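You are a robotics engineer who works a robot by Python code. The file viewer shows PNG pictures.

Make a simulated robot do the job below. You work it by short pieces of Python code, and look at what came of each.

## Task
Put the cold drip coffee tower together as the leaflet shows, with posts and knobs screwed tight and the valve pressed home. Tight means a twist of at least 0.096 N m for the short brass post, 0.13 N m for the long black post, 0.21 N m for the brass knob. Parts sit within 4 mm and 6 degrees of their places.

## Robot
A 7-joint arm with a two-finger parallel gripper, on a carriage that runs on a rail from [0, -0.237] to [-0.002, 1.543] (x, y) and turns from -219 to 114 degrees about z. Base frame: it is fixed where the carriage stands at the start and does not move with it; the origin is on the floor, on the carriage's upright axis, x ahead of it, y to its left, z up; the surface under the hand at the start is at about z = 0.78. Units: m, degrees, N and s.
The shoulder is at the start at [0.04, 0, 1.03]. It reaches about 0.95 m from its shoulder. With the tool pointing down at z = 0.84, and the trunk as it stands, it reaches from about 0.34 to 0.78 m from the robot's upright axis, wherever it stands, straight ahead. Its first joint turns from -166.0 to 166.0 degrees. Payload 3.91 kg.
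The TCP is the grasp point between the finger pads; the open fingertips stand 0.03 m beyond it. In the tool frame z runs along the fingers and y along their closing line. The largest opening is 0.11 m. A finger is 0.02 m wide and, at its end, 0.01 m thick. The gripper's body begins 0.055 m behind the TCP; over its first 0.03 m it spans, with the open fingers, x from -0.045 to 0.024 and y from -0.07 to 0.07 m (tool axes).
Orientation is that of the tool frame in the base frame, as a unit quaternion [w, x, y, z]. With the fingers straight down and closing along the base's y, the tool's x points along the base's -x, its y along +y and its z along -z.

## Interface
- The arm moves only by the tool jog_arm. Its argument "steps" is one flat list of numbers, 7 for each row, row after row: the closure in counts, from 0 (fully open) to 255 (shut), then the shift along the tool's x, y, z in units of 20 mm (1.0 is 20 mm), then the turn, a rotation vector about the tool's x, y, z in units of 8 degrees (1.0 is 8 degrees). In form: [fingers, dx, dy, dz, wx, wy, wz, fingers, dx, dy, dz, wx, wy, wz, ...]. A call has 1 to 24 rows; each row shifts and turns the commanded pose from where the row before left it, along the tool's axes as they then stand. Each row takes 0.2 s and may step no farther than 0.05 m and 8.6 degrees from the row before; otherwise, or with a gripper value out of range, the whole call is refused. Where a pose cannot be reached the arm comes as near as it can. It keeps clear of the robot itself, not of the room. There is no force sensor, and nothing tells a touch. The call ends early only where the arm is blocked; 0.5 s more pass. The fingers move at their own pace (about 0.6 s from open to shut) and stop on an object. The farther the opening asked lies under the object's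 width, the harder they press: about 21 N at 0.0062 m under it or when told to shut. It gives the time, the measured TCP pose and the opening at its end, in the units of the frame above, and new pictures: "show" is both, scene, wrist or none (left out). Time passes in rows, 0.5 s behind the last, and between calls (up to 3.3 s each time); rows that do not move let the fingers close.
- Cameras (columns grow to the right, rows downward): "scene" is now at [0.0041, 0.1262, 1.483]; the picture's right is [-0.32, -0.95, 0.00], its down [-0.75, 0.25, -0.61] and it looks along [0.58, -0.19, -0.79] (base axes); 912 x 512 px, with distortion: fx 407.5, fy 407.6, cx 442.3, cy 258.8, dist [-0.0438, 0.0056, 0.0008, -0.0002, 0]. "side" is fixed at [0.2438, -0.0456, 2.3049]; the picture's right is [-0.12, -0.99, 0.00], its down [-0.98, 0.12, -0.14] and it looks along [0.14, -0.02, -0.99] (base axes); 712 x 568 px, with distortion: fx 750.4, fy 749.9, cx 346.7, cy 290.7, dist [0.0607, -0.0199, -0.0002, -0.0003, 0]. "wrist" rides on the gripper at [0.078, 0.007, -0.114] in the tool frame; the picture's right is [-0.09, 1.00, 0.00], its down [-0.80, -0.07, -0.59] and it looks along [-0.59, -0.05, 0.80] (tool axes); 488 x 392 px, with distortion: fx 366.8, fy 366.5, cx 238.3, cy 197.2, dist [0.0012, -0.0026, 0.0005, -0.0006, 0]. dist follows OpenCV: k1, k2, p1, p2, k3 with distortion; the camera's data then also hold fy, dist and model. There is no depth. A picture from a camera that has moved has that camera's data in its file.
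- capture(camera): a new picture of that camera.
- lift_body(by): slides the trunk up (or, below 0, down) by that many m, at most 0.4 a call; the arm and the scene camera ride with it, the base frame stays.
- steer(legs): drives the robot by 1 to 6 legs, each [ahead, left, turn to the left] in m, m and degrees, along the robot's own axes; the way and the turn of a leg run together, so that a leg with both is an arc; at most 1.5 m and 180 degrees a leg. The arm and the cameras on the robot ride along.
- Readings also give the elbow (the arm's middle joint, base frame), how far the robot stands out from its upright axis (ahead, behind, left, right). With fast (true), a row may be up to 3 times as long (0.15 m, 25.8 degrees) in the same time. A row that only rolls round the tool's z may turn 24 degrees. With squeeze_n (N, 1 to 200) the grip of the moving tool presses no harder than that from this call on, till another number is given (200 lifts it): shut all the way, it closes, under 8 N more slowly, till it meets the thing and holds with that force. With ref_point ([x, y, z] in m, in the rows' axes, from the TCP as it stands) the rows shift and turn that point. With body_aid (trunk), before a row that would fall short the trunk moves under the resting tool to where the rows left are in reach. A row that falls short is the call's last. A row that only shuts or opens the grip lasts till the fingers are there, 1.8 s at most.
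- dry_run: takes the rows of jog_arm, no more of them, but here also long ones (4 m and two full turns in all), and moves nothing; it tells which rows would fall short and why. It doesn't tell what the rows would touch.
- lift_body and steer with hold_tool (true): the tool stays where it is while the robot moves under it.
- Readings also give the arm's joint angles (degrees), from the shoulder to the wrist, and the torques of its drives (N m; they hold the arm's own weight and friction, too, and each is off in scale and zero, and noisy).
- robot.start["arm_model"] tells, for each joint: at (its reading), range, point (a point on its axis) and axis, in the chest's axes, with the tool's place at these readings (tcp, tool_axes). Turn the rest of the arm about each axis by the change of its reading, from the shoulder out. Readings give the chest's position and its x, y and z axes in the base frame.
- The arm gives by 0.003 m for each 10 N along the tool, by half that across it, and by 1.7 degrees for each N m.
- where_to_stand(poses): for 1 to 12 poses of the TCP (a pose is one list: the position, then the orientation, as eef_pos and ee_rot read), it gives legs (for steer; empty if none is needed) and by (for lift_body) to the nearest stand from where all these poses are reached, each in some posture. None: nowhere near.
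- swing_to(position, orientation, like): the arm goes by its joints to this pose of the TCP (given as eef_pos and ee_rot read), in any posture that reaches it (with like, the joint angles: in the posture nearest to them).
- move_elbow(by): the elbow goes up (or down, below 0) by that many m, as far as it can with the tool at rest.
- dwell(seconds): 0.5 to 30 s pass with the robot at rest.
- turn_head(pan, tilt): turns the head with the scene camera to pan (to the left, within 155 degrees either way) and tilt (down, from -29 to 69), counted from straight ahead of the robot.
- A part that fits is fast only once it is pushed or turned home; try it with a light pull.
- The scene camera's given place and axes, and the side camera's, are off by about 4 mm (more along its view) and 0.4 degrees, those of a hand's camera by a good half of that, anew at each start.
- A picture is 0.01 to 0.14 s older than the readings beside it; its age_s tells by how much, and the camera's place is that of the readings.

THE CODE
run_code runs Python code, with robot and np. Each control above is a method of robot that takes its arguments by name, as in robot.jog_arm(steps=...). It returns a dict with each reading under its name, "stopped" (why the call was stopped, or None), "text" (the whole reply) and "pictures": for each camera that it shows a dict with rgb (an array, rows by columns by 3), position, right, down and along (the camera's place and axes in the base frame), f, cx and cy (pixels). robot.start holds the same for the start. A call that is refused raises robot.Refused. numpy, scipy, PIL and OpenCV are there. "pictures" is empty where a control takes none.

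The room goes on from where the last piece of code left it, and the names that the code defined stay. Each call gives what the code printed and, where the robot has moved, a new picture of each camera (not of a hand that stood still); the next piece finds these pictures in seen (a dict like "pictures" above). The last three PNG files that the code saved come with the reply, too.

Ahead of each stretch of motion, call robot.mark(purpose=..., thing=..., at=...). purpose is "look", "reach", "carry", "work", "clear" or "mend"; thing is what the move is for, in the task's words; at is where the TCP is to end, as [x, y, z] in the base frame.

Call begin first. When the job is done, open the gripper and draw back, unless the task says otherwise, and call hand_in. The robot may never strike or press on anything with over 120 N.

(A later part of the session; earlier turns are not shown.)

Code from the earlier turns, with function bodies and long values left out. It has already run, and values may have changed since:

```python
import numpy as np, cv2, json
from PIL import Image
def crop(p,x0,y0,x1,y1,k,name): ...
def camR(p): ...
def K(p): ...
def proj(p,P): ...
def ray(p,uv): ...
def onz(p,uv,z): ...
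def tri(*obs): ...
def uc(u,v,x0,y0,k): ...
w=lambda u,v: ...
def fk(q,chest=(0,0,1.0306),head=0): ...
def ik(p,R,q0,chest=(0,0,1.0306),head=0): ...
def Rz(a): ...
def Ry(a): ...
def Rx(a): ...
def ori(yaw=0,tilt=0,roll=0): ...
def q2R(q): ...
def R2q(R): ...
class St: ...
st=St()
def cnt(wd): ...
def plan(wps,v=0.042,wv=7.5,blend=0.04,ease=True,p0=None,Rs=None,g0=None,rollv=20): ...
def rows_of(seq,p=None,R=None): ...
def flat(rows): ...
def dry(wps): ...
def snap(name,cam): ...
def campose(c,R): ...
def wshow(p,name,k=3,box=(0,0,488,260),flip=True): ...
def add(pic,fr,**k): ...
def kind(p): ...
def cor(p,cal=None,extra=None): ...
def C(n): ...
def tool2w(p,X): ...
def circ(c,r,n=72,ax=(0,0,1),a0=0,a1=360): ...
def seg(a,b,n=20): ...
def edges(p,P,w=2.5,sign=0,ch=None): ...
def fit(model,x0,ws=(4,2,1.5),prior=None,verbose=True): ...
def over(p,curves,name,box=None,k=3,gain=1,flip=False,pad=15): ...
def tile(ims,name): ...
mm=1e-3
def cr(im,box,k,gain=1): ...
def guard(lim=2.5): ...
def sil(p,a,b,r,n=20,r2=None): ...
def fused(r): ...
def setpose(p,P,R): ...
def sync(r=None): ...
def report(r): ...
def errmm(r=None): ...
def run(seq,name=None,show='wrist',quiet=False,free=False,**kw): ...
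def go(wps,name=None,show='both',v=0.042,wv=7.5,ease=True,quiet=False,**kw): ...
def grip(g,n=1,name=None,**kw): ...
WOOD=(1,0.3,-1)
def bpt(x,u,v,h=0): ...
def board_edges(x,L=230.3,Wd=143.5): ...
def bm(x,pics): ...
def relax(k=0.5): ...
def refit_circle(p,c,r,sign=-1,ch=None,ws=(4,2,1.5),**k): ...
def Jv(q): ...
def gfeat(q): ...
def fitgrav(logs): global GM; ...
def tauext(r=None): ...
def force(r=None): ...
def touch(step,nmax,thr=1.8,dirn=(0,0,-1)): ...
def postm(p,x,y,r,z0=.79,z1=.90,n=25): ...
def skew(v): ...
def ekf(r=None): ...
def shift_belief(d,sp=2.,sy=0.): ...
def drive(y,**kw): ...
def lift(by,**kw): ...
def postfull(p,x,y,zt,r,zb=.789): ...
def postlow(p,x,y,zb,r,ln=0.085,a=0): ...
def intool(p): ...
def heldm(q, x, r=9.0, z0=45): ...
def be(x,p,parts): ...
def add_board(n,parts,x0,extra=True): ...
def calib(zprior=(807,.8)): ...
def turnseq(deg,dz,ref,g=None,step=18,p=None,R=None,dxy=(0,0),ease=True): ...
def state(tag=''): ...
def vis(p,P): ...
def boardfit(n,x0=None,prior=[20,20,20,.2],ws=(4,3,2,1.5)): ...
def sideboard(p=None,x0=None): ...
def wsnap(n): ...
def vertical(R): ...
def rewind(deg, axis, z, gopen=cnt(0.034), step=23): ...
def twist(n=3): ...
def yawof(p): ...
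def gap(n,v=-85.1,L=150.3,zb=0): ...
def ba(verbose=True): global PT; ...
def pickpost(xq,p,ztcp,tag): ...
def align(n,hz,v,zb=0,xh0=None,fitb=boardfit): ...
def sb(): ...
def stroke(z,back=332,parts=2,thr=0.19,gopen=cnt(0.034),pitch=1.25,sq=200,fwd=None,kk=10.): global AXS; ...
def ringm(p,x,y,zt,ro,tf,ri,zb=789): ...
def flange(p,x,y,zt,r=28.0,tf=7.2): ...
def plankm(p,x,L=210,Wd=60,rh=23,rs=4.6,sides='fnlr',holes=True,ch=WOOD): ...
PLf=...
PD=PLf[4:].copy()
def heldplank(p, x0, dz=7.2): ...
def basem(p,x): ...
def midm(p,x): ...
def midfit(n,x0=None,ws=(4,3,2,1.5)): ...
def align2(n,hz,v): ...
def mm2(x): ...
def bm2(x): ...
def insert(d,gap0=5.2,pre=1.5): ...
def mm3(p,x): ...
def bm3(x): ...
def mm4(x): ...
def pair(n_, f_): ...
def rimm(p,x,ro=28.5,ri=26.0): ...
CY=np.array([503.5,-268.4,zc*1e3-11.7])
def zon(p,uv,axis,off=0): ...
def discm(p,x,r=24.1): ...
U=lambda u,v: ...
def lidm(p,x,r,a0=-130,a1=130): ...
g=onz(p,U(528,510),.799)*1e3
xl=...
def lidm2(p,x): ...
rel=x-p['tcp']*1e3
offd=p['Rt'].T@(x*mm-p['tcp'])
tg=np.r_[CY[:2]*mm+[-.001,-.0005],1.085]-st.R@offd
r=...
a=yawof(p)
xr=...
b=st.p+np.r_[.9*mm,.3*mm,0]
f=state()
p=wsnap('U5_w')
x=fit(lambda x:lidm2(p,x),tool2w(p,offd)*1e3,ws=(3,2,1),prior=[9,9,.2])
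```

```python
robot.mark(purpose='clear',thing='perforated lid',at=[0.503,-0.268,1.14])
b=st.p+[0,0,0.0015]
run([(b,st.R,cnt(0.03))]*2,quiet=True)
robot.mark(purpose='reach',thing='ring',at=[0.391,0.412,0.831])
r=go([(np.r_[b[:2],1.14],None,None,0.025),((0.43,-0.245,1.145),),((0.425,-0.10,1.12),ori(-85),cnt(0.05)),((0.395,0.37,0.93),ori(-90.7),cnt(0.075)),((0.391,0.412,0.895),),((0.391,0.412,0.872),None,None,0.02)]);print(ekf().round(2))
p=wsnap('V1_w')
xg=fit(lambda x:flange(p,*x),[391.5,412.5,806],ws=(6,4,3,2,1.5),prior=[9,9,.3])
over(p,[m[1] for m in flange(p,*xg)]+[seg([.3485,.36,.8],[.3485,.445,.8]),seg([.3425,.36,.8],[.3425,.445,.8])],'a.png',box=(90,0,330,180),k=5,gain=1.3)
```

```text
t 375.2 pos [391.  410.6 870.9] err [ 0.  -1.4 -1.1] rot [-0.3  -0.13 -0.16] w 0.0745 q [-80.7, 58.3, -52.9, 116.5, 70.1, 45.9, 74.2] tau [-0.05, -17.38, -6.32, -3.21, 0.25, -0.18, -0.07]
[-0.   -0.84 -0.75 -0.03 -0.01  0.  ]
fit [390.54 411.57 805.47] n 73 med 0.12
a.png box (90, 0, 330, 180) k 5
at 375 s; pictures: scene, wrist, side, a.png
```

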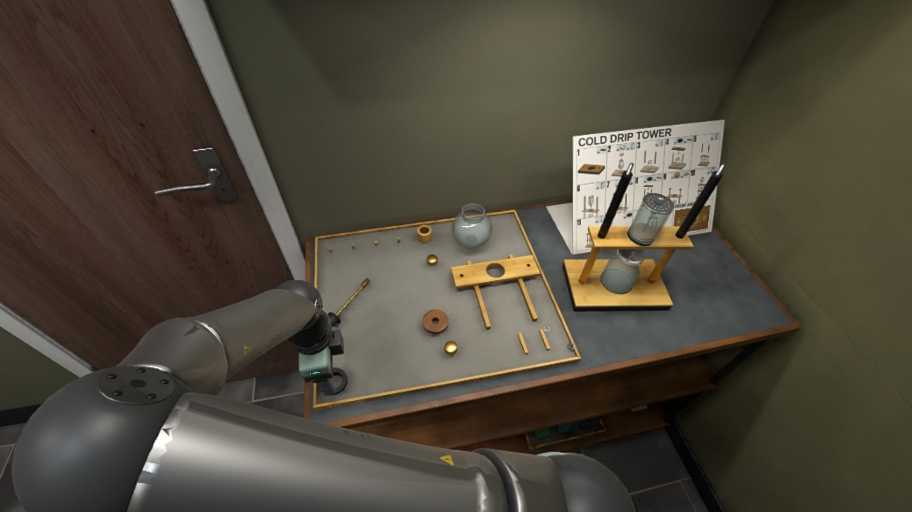

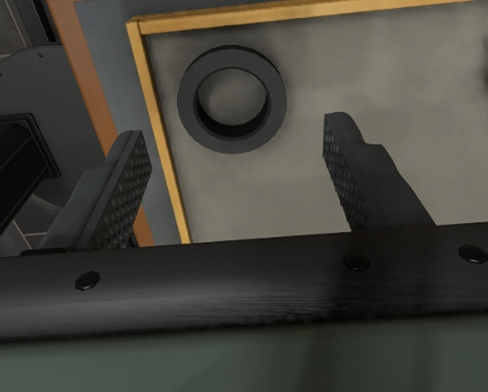

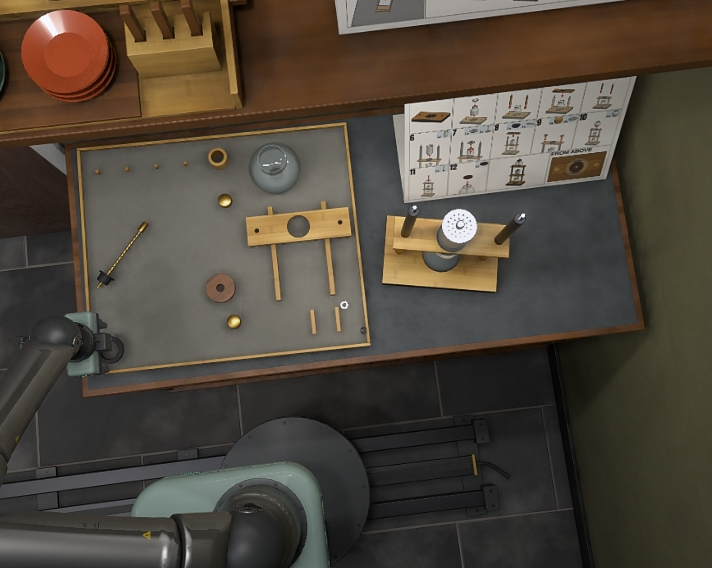

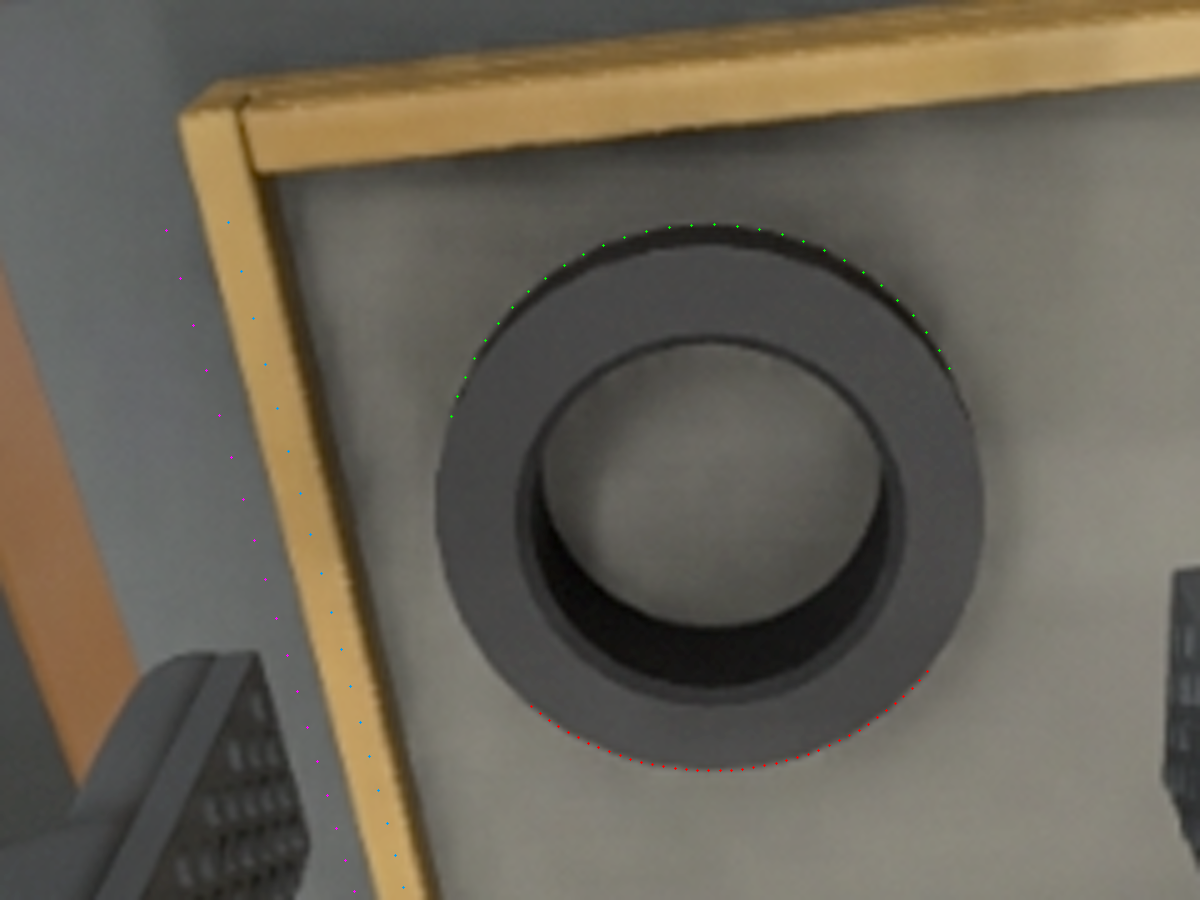

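```python
b=st.p+np.r_[xg[:2]*mm-p['tcp'][:2],0]
go([(np.r_[b[:2],0.85],None,cnt(0.068)),(np.r_[b[:2],0.8303],)],v=0.015);guard();ekf();print(force().round(1))
p=wsnap('V2_w');x=fit(lambda x:flange(p,*x),xg,ws=(5,3,2,1.5),prior=[9,9,1]);rel=x-p['tcp']*1e3;print(rel);assert np.abs(rel[:2]).max()<2.2
r=grip(255);assert 0.05<r['width']<0.06
robot.mark(purpose='carry',thing='ring',at=[PLf[0]*mm,PLf[1]*mm,0.844])
r=go([(st.p+[0,-0.002,0.04],None,None,0.025),((0.47,0.25,0.89),),((PLf[0]*mm-.004,PLf[1]*mm+0.012,0.88),),((PLf[0]*mm,PLf[1]*mm,0.862),None,None,0.02)]);ekf()
p=wsnap('V3_w')
xg=fit(lambda x:flange(p,*x),p['tcp']*1e3+[0,0,rel[2]],ws=(4,3,2,1.5),prior=[9,9,.3])
xp=fit(lambda x:plankm(p,x,*PD,sides='fn',holes=False),PLf[:4],ws=(3,2,1.5),prior=[9,9,.5,.5]);print(xp[:2]-xg[:2])
over(p,[m[1] for m in flange(p,*xg)+plankm(p,xp,*PD)],'a.png',box=(140,30,330,220),k=4,gain=1.4)
```

```text
t 376.4 pos [390.1 412.  830.2] err [ 0.   0.8 -0.1] rot [-0.21 -0.15 -0.12] w 0.0685 q [-78.2, 62.2, -48.7, 115.1, 75.1, 43.1, 71.1] tau [-0.38, -17.51, -6.17, -2.53, 0.17, -0.1, 0.01]
[ 0.7 -0.2 -1.5  0.1  0.1  0.1]
fit [390.62 412.41 805.42] n 73 med 0.12
[ -0.2362  -0.2073 -24.7602]
t 377.5 pos [389.5 411.4 830.1] err [-0.6 -0.1 -0.1] rot [-0.22 -0.19 -0.08] w 0.0548 q [-78.2, 62.1, -48.6, 115.3, 75.1, 43.0, 71.0] tau [0.13, -17.57, -6.02, -2.38, 0.14, -0.05, -0.04]
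t 381.0 pos [593.7  11.1 863.4] err [ 0.6 -0.2  1.4] rot [-0.17 -0.2  -0.15] w 0.0548 q [-23.2, 68.9, -55.1, 91.9, 66.0, 56.7, 36.1] tau [0.8, -19.5, -7.02, -4.39, 0.18, -0.2, -0.11]
fit [593.59  10.52 838.63] n 73 med 0.12
fit [593.59  10.98 813.08  -0.87] n 72 med 0.13
[-0.0016  0.4605]
a.png box (140, 30, 330, 220) k 4
at 381 s; pictures: scene, wrist, side, a.png
```

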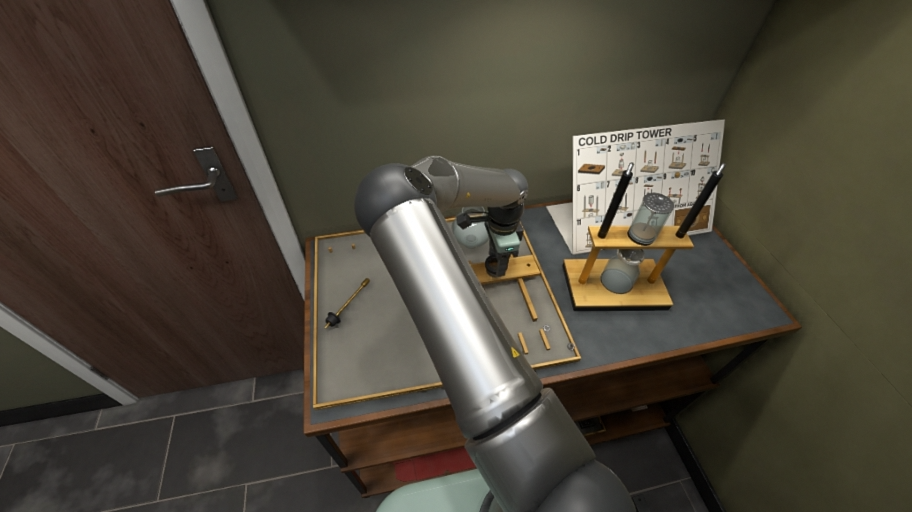

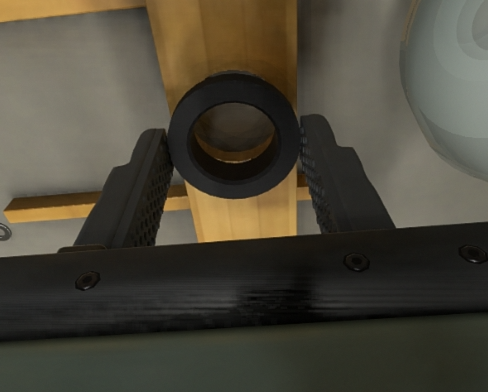

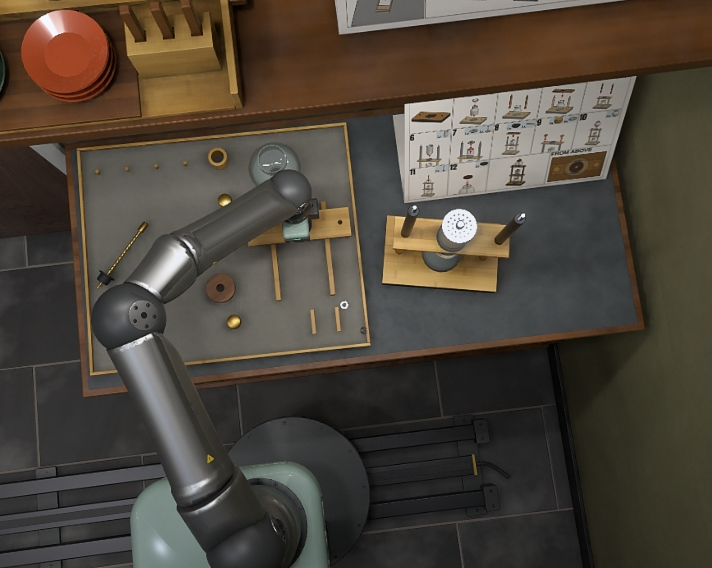

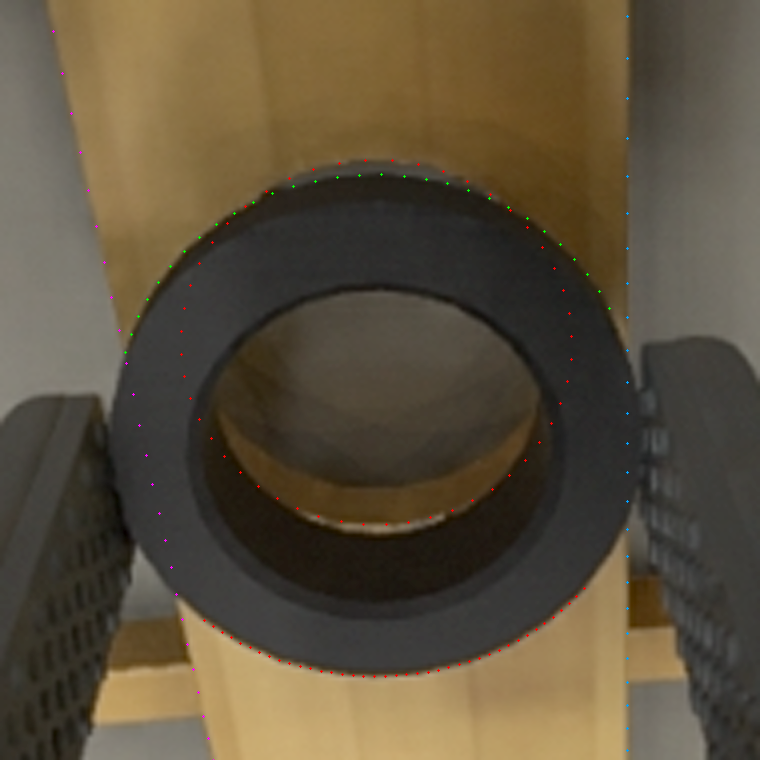

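```python
b=st.p+np.array([0,.45,0])*mm
go([(b+[0,0,-0.005],),(b+[0,0,-0.0125],)],v=0.006,quiet=True);f=state();assert f[2]<3
go([(b+[0,0,-0.0195],)],v=0.004,quiet=True);f=state()
if f[2]<1.2: touch(1.5,2,thr=1.2)
print('ring top',fused(st.last)[0][2]*1e3+rel[2])
robot.mark(purpose='reach',thing='shelf board',at=[0.5935,0.011,0.832])
b=st.p.copy()
run([(b+[0,0,.002],st.R,cnt(0.074))]*2,quiet=True)
go([(np.r_[b[:2],0.8315],ori(-90.75))],v=0.008,quiet=True);guard();f=state();assert abs(f[2])<2.5
r=grip(255);assert 0.056<r['width']<0.062
p=wsnap('V5_w')
xp=heldplank(p,[593.5,11,813.4,-.8]);offp=p['Rt'].T@(xp[:3]*mm-p['tcp']);dyaw=xp[3]-yawof(p);print(offp*1e3,dyaw)
TC=np.array([505.1,-269.2])*mm;TY=-11.2
Rt=ori(TY-dyaw);tg=np.r_[TC,1.172]-Rt@offp;print(tg)
robot.mark(purpose='carry',thing='shelf board',at=(tg-[0,0,0.028]).tolist())
r=go([(st.p+[-0.002,0,0.03],None,None,0.02),((0.56,0.02,0.98),),((0.525,0.0,1.21),Rt),((tg[0],tg[1]+0.012,1.21),Rt),(tg,Rt,None,0.015)]);ekf()
p=wsnap('V6_w');Image.fromarray(cr(p,(80,0,380,250),4,1.2)).save('a.png')
```

```text
j7 36.0 z 849.6 err [ 0.1 -0.1 -0.6] yawerr 0.11 F [ 0.23 -0.48 -1.15  0.1   0.06] t7 0.02 w 0.0548
 j7 35.7 z 845.1 err [0.1 0.4 1.9] yawerr 0.15 F [-1.15 -0.05  2.26 -0.05 -0.22] t7 -0.06 w 0.0548
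ring top 820.3498588197459
 j7 35.5 z 831.6 err [-0.6  0.7  0.1] yawerr 0.09 F [-1.06  0.76  0.42 -0.15 -0.09] t7 -0.04 w 0.0738
t 385.3 pos [593.1  12.5 831.9] err [-0.4  0.8  0.4] rot [-0.29 -0.15 -0.03] w 0.0591 q [-22.4, 71.9, -53.3, 90.8, 68.3, 54.8, 35.4] tau [-0.2, -20.51, -7.12, -3.54, 0.12, 0.04, -0.04]
fit [593.72  12.11 813.22  -0.82  -0.3 ] n 126 med 0.12
[-0.3789  0.107  18.693 ] 89.93872272143354
[ 0.5051 -0.2688  1.1907]
t 389.6 pos [ 503.8 -269.6 1192.3] err [-1.2 -0.8  1.6] rot [-0.19  0.01  0.26] w 0.0591 q [8.6, 51.0, -69.4, 64.9, 46.6, 90.9, 34.4] tau [-0.31, -19.64, -5.98, -6.62, 0.2, -0.18, -0.08]
at 390 s; pictures: scene, wrist, side, a.png
```

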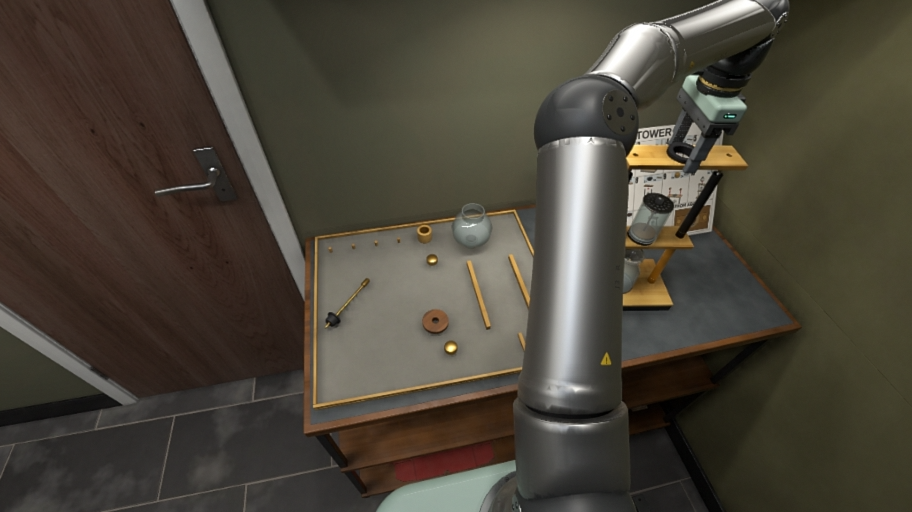

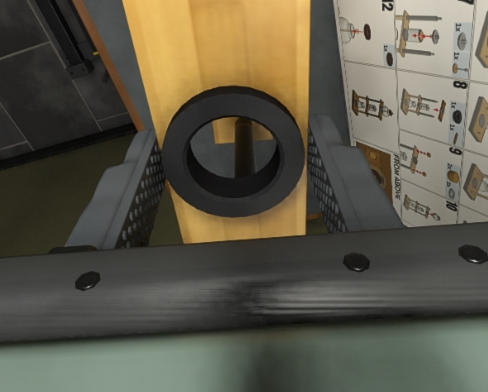

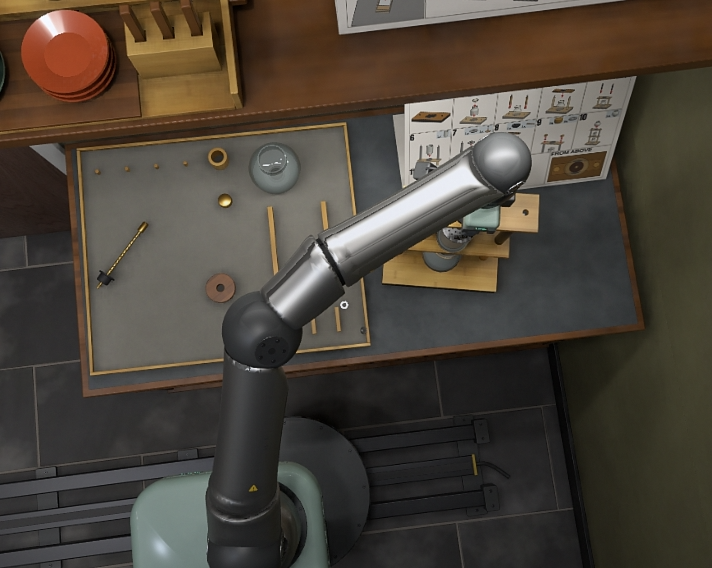

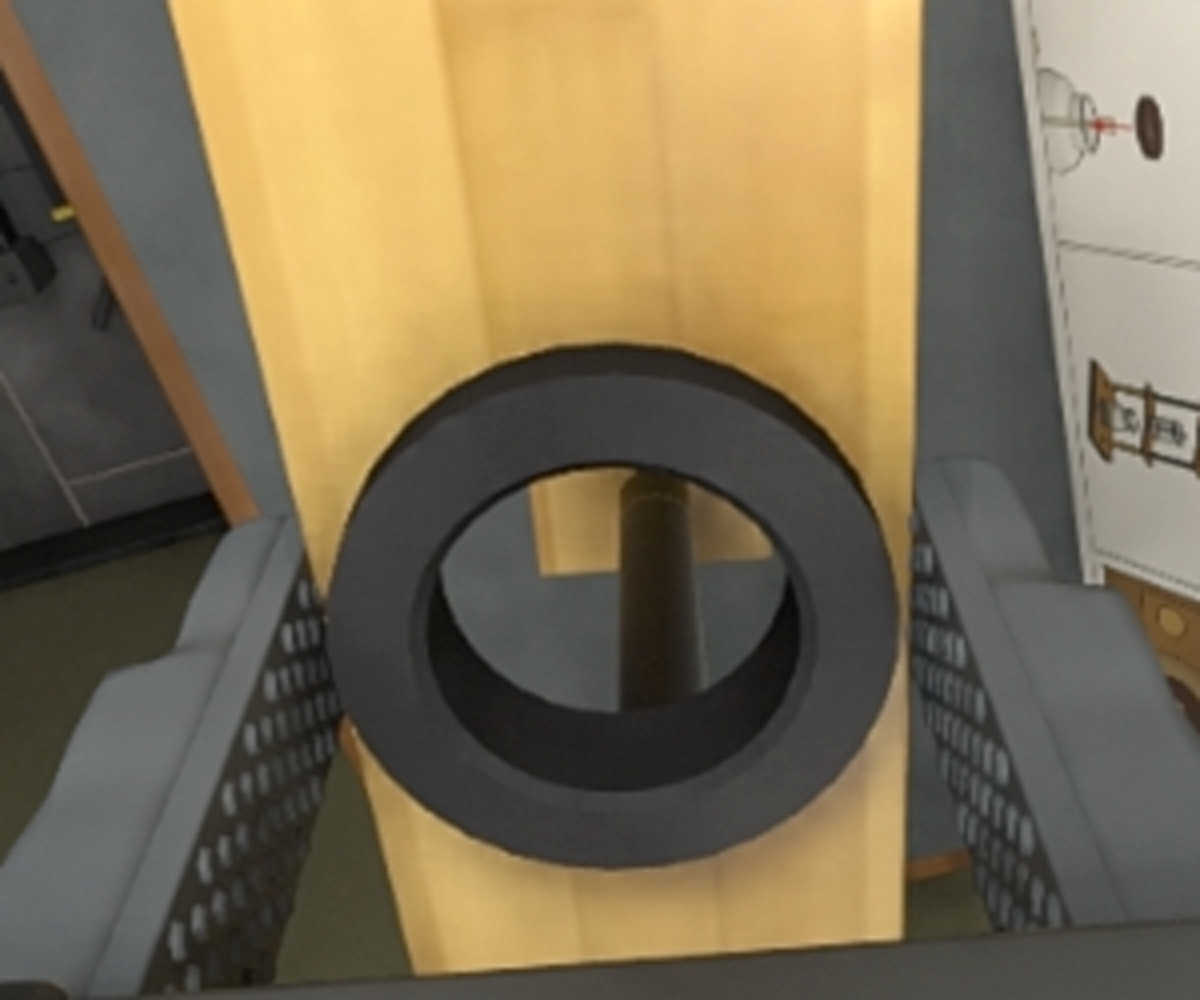

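```python
def rpm(p,x):
    s=np.array([x[0],x[1],967.3])*mm;X=np.r_[0,0,967.3,-11.2];X[:2]=(s-bpt(X,0,-85.9))[:2]*1e3
    return [(p,e,0) for e in sil(p,s+[0,0,.012],s+[0,0,.085],.0089,25)]+[(p,seg(bpt(X,-27,-105),bpt(X,-12,-105),12),0,WOOD),(p,seg(bpt(X,14,-105),bpt(X,24,-105),8),0,WOOD)]
xs=fit(lambda x:rpm(p,x),[488.6,-352.8],ws=(4,3,2,1.2))
xp=heldplank(p,np.r_[tool2w(p,offp)*1e3,yawof(p)+dyaw]);hole=bpt(xp,0,-85)*1e3
print('stud-hole',xs-hole[:2],'offp',p['Rt'].T@(xp[:3]*mm-p['tcp'])*1e3,'cmd yaw',yawof({'Rt':st.R}),'meas',yawof(p))
over(p,[m[1] for m in rpm(p,xs)],'a.png',box=(185,105,290,190),k=8,gain=1.3)
```

```text
fit [ 488.92 -353.1 ] n 55 med 0.08
fit [ 504.41 -269.3  1173.21  -10.85   -0.27] n 124 med 0.12
stud-hole [ 0.5106 -0.3163] offp [-0.3557  0.0794 18.6906] cmd yaw -101.15315840518274 meas -100.78887309926911
a.png box (185, 105, 290, 190) k 8
at 390 s; pictures: a.png
```

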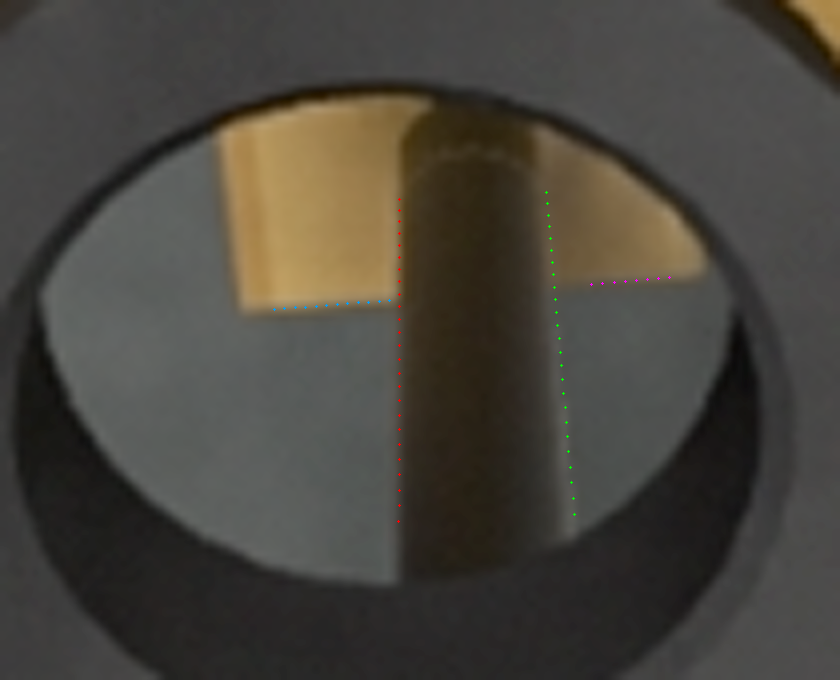

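```python
b=st.p+np.array([.85,-.2,0])*mm;Rt=Rz(-0.25)@st.R
go([(b+[0,0,-0.005],Rt),(b+[0,0,-0.0145],)],v=0.005,quiet=True);f=state()
if f[2]<2.:
    go([(b+[0,0,-0.029],)],v=0.005,quiet=True);f=state()
    if f[2]<1.5: touch(2,3,thr=1.5)
p=wsnap('V7_w');xp=heldplank(p,np.r_[tool2w(p,offp)*1e3,yawof(p)+dyaw])
```

```text
j7 34.4 z 1176.3 err [ 0.5  0.5 -0.7] yawerr -0.09 F [ 0.98 -2.11 -0.3   0.4   0.11] t7 -0.09 w 0.0591
 j7 33.4 z 1162.5 err [-0.5  1.4  0.1] yawerr -0.03 F [ 0.29 -1.1   0.21  0.2   0.14] t7 -0.06 w 0.0591
  z cmd 1160.5 err [-0.  1. -0.] F [ 1.52 -0.95 -0.2   0.21  0.19 -0.03]
  z cmd 1158.5 err [-0.3  1.   1.9] F [ 1.01 -0.38  5.06  0.04  0.18 -0.03]
fit [ 505.33 -268.82 1142.01  -11.38   -0.27] n 125 med 0.13
at 393 s; pictures: scene, wrist, side
```

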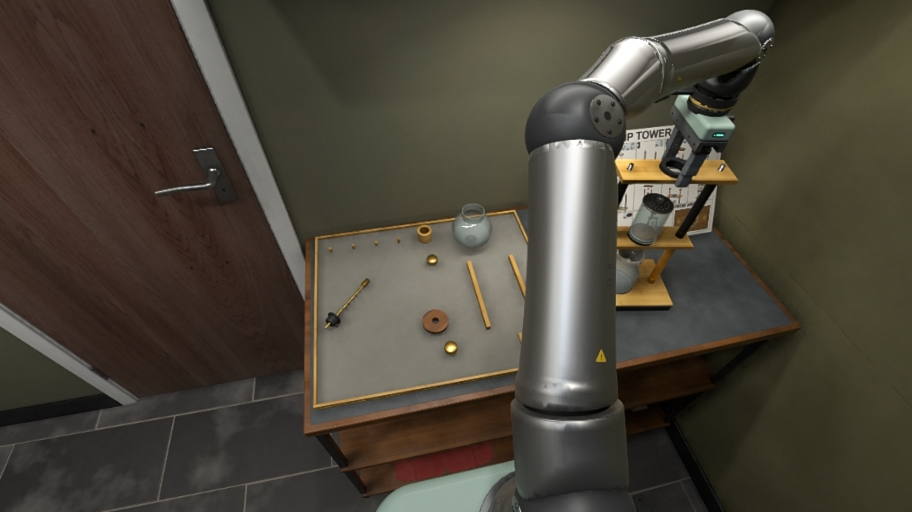

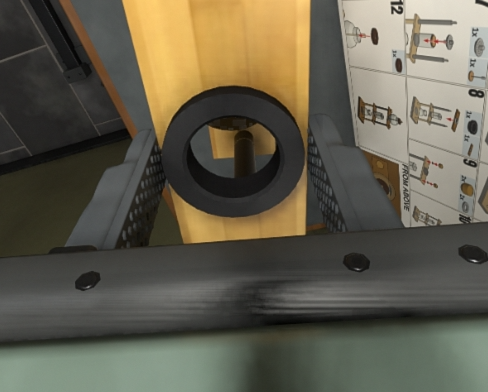

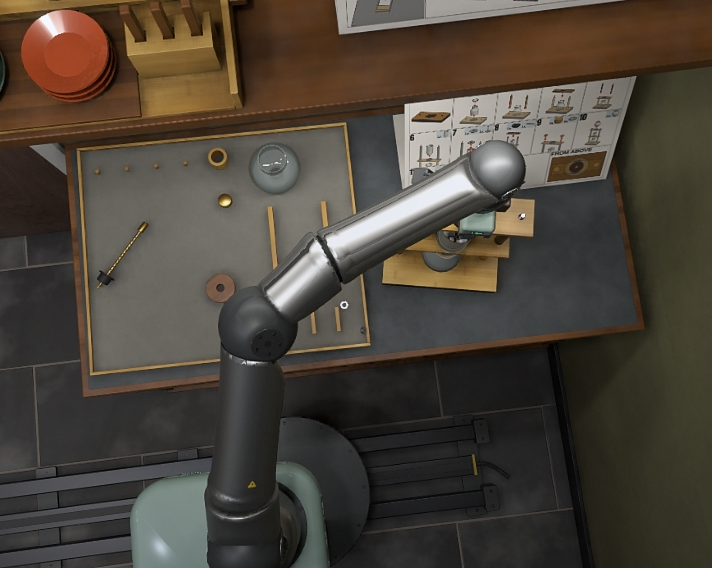

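```python
XT=np.array([505.3,-269.0,1142.0,-11.25])
robot.mark(purpose='clear',thing='shelf board',at=[0.505,-0.269,1.205])
b=st.p+[0,0,0.002]
run([(b,st.R,cnt(0.078))]*2,quiet=True)
robot.mark(purpose='reach',thing='washer',at=[0.4265,-0.0625,0.8195])
r=go([(np.r_[b[:2],1.205],None,None,0.025),((0.43,-0.16,1.205),None,cnt(0.065)),((0.415,-0.06,1.12),ori(-85)),((0.425,-0.062,0.90),ori(-68),cnt(0.04)),((0.4265,-0.0625,0.86),None,cnt(0.036),0.02)]);print(ekf().round(2))
p=wsnap('W1_w');Image.fromarray(cr(p,(40,20,320,200),5.5,1.2)).save('a.png')
```

```text
t 397.2 pos [426.5 -61.5 859.8] err [-0.   1.  -0.2] rot [-0.11 -0.19  0.32] w 0.0357 q [-11.2, 53.9, -45.5, 119.9, 68.7, 38.2, -15.4] tau [0.09, -16.19, -5.03, -2.7, 0.15, -0.15, -0.05]
[ 0.01  0.43 -0.11  0.   -0.01  0.  ]
at 397 s; pictures: scene, wrist, side, a.png
```

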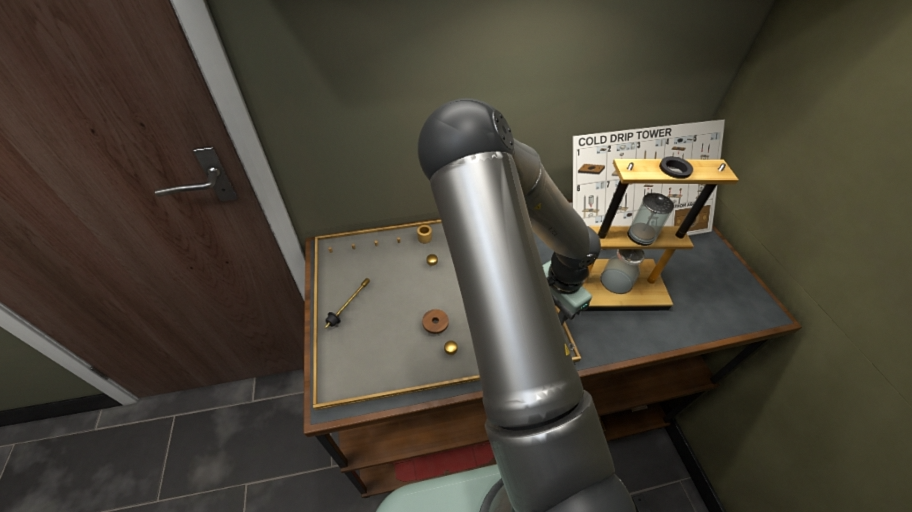

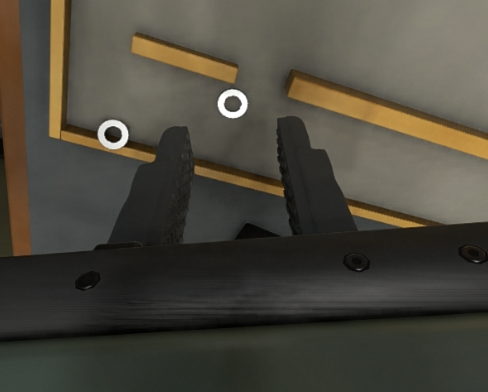

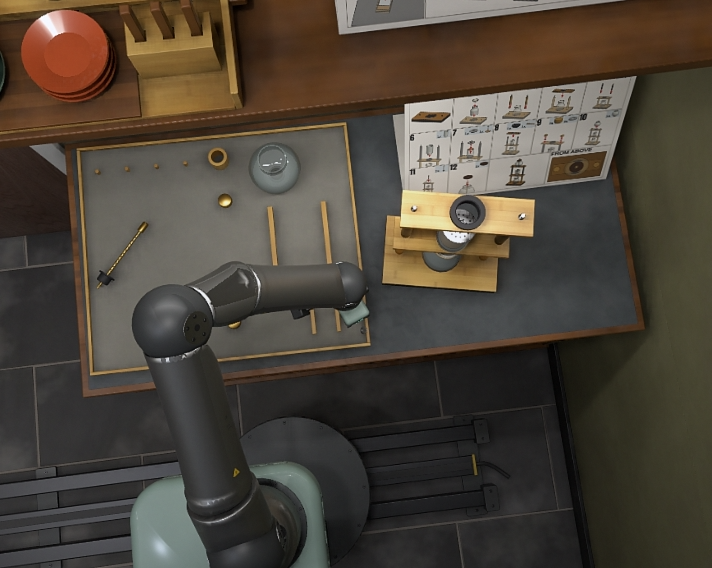

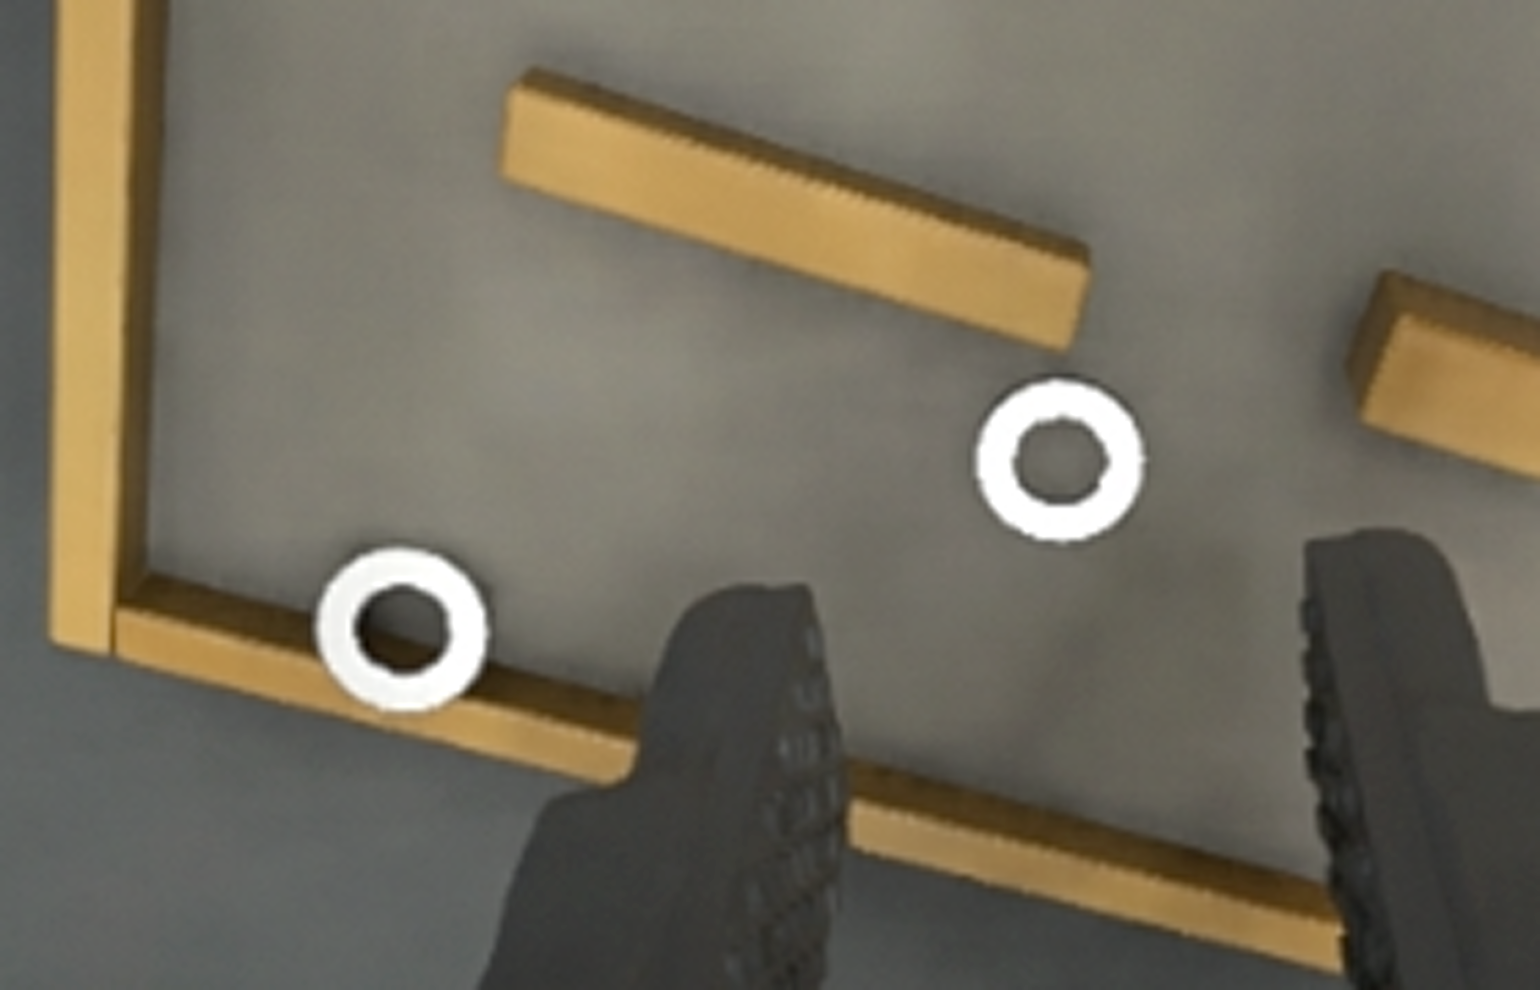

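```python
U=lambda u,v:uc(u,v,40,20,5.5)
g=onz(p,U(1060,461),.791)*1e3
w1=fit(lambda x:[(p,circ([x[0]*mm,x[1]*mm,.791],x[2]*mm,40),-1),(p,circ([x[0]*mm,x[1]*mm,.791],x[3]*mm,24),1)],[g[0],g[1],8,4.3],ws=(2,1.5,1))
tf=p['Rt'].T
for nm,uv,z in(('stick corner',(1068,350),.795),('stick far',(501,177),.795),('rail',(1362,420),.803),('rail2',(1403,315),.803)):
    P=onz(p,U(*uv),z);print(nm,(P*1e3).round(1),'tool',(tf@(P-np.r_[w1[:2]*mm,z])*1e3).round(1))
A=onz(p,U(148,572),.789);B=onz(p,U(1330,885),.789);print('rim foot',A*1e3,B*1e3)
for z in(.796,.797,.798): print(z,'rim top in',onz(p,U(300,647),z)*1e3,onz(p,U(1330,917),z)*1e3,'out',onz(p,U(300,697),z)*1e3)
def wax(t,az): return Rz(az)@np.array([0,np.sin(np.radians(t)),np.cos(np.radians(t))])
g=onz(p,U(402,629),.795)*1e3
for z in(794,795.5,797):
    w2=fit(lambda x:[(p,circ(np.r_[x[:2],z]*mm,w1[2]*mm,40,ax=wax(x[2],x[3])),-1),(p,circ(np.r_[x[:2],z]*mm,w1[3]*mm,24,ax=wax(x[2],x[3])),1)],[g[0],g[1],35,0],ws=(2,1.5,1),prior=[9,9,30,3])
```

```text
fit [425.83 -61.73   7.79   4.4 ] n 64 med 0.1
stick corner [423.2 -49.9 795. ] tool [11.9  2.  -0. ]
stick far [373.3 -49.5 795. ] tool [ 31.2 -43.9  -0.2]
rail [448.5 -45.8 803. ] tool [ 6.2 27.   0. ]
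rail2 [448.4 -36.2 803. ] tool [15.  30.6 -0. ]
rim foot [343.9104 -98.9626 789.    ] [ 468.0075 -100.5164  789.    ]
0.796 rim top in [360.4352 -98.7508 796.    ] [ 467.0947 -100.1404  796.    ] out [ 360.8028 -104.3303  796.    ]
0.797 rim top in [360.6931 -98.1336 797.    ] [466.7457 -99.5153 797.    ] out [ 361.0587 -103.6813  797.    ]
0.798 rim top in [360.9511 -97.5163 798.    ] [466.3967 -98.8901 798.    ] out [ 361.3145 -103.0323  798.    ]
fit [369.28 -95.21  36.2   -2.77] n 68 med 0.11
fit [369.58 -94.32  38.34  -0.17] n 68 med 0.11
fit [369.88 -93.43  40.63   1.32] n 68 med 0.12
at 397 s; pictures: none, as the robot has not moved
```

```python
b=st.p+np.r_[w1[:2]*mm-p['tcp'][:2],0]
go([(np.r_[b[:2],0.84],None,cnt(0.0245)),(np.r_[b[:2],0.8205],)],v=0.012);guard();f=state()
p=wsnap('W2_w')
def washm(p,c,ax=(0,0,1)): return [(p,circ(np.array(c)*mm,.0079,40,ax=ax),0),(p,circ(np.array(c)*mm,.00435,24,ax=ax),0)]
x=fit(lambda x:washm(p,x),[w1[0],w1[1],791],ws=(3,2,1),prior=[9,9,.5]);rel=p['Rt'].T@(x-p['tcp']*1e3);print(rel)
assert np.abs(rel[:2]).max()<1.8
if f[2]<1.2: touch(1.0,4,thr=1.2)
print(fused(st.last)[0]*1e3)
```

```text
t 398.6 pos [426.2 -63.5 820.7] err [ 0.3 -1.3  0.2] rot [-0.23 -0.18  0.2 ] w 0.0248 q [-8.3, 58.6, -41.3, 118.2, 74.8, 35.6, -19.8] tau [0.18, -17.85, -4.77, -2.56, 0.03, -0.02, -0.05]
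 j7 -19.8 z 820.7 err [ 0.3 -1.3  0.2] yawerr -0.2 F [-0.05 -0.65 -2.02  0.06 -0.15] t7 -0.03 w 0.0248
fit [426.26 -63.5  789.56] n 67 med 0.13
[-0.3364 -0.8644 31.1049]
  z cmd 819.5 err [-0.1 -0.9  0.1] F [-0.85  0.25  1.32  0.01 -0.03  0.01]
[425.7691 -63.0746 819.6321]
at 399 s; pictures: scene, wrist, side
```

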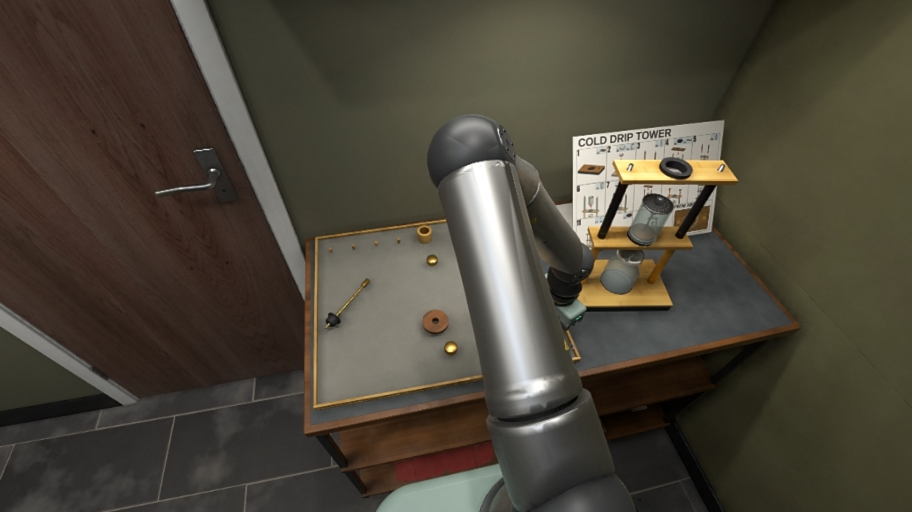

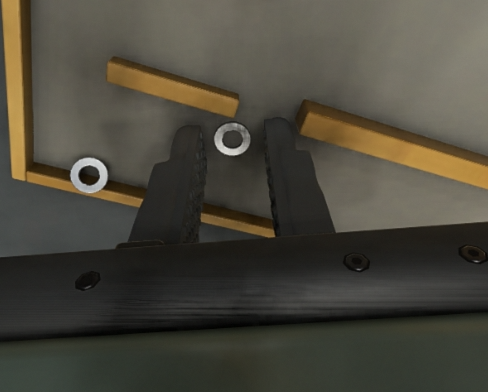

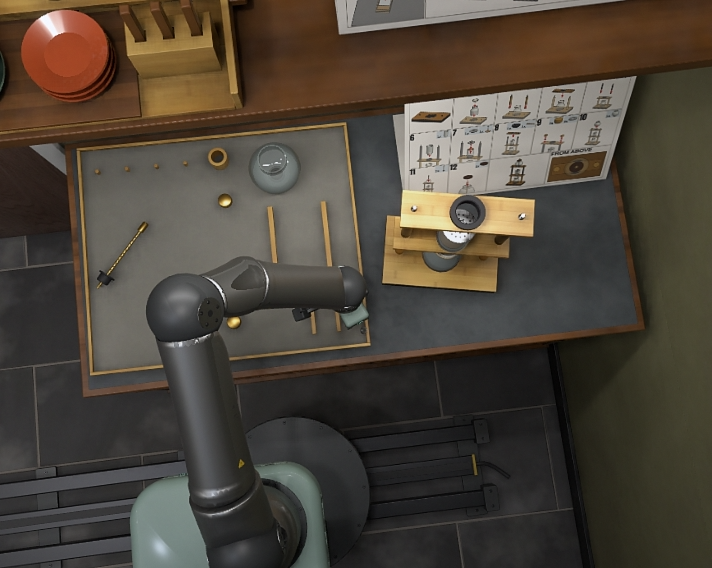

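```python
touch(1.0,3,thr=2.2);f=force();zc=fused(st.last)[0][2]
b=st.p+[0,0,max(0,(f[2]+0.5)*0.4-0.15)*mm]-st.R[:,1]*0.0005
r=run([(b,st.R,st.g),(b,st.R,255)]);state()
p=wsnap('W3_w');x=fit(lambda x:washm(p,x),x,ws=(3,2,1),prior=[9,9,.5]);print(p['Rt'].T@(x-p['tcp']*1e3))
Image.fromarray(cr(p,(180,95,290,185),8,1.2)).save('a.png')
```

```text
z cmd 818.5 err [ 0.6 -1.9  0.3] F [-1.1   0.36  0.62 -0.01 -0.1   0.01]
  z cmd 817.5 err [ 0.7 -1.3  1. ] F [-1.69  1.    2.49 -0.12 -0.26  0.02]
t 400.7 pos [425.  -63.5 818.6] err [-0.3 -1.2  0.1] rot [-0.16 -0.13  0.14] w 0.014 q [-8.1, 58.7, -41.1, 118.3, 75.0, 35.4, -20.0] tau [-0.17, -16.9, -5.03, -2.81, 0.16, -0.05, -0.03]
 j7 -20.0 z 818.6 err [-0.3 -1.2  0.1] yawerr -0.14 F [-0.77  0.37 -0.03 -0.08 -0.15] t7 -0.05 w 0.014
fit [425.59 -63.42 789.5 ] n 61 med 0.14
[-0.5874  0.0253 29.1602]
at 401 s; pictures: scene, wrist, side, a.png
```

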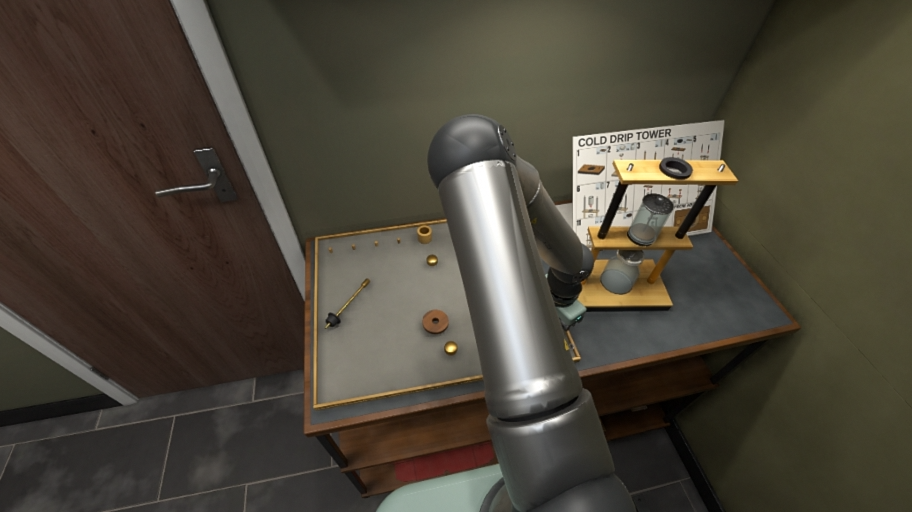

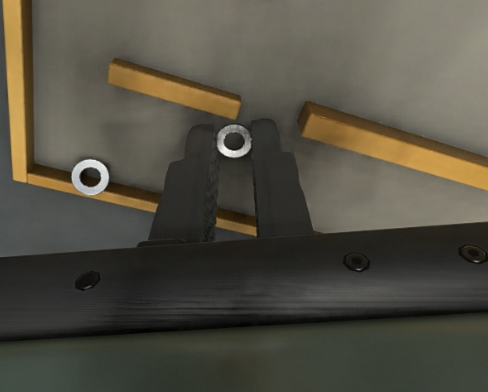

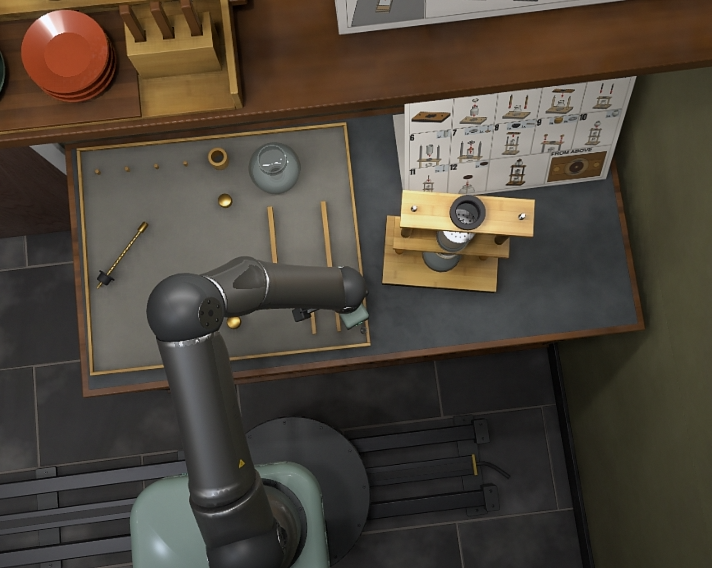

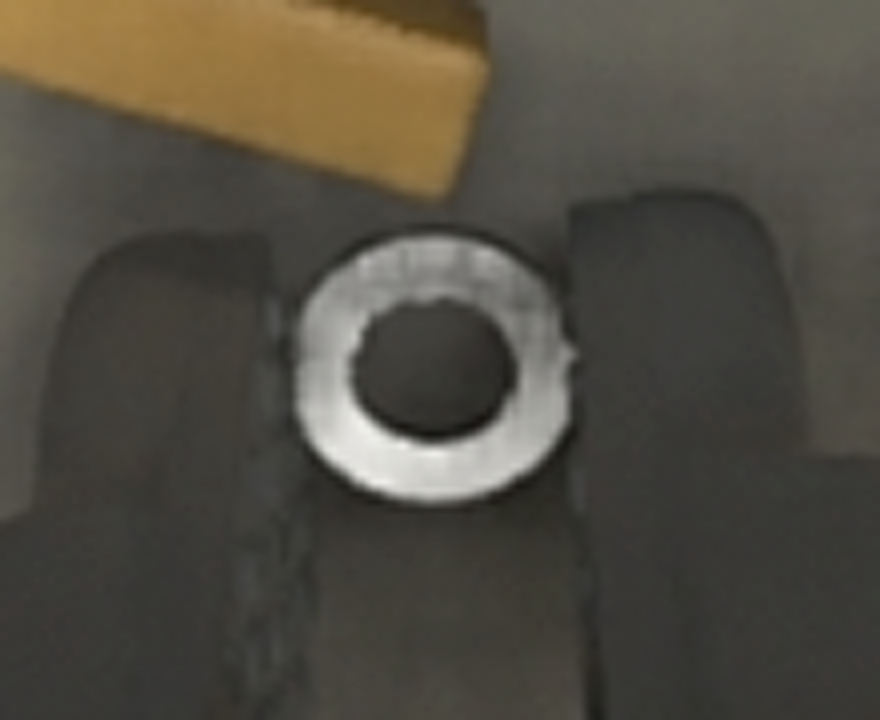

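```python
sR=np.array([488.8,-352.8])*mm
robot.mark(purpose='carry',thing='washer',at=[sR[0],sR[1],1.172])
r=go([(st.p+[0,0,0.025],None,None,0.015),((0.42,-0.07,1.10),),((0.43,-0.17,1.21),),((sR[0]-.004,sR[1]+.012,1.21),),((sR[0],sR[1],1.193),None,None,0.015)]);print(ekf().round(2))
p=wsnap('W4_w');Image.fromarray(cr(p,(160,60,320,190),8,1.1)).save('a.png')
```

```text
t 404.9 pos [ 488.3 -352.8 1193.7] err [-0.5 -0.   0.7] rot [-0.16 -0.17  0.13] w 0.014 q [26.1, 54.6, -59.0, 47.3, 44.6, 94.6, 2.7] tau [-1.12, -22.63, -5.17, -6.16, 0.21, -0.1, -0.13]
[-0.28  0.02  0.35 -0.01 -0.01 -0.  ]
at 405 s; pictures: scene, wrist, side, a.png
```

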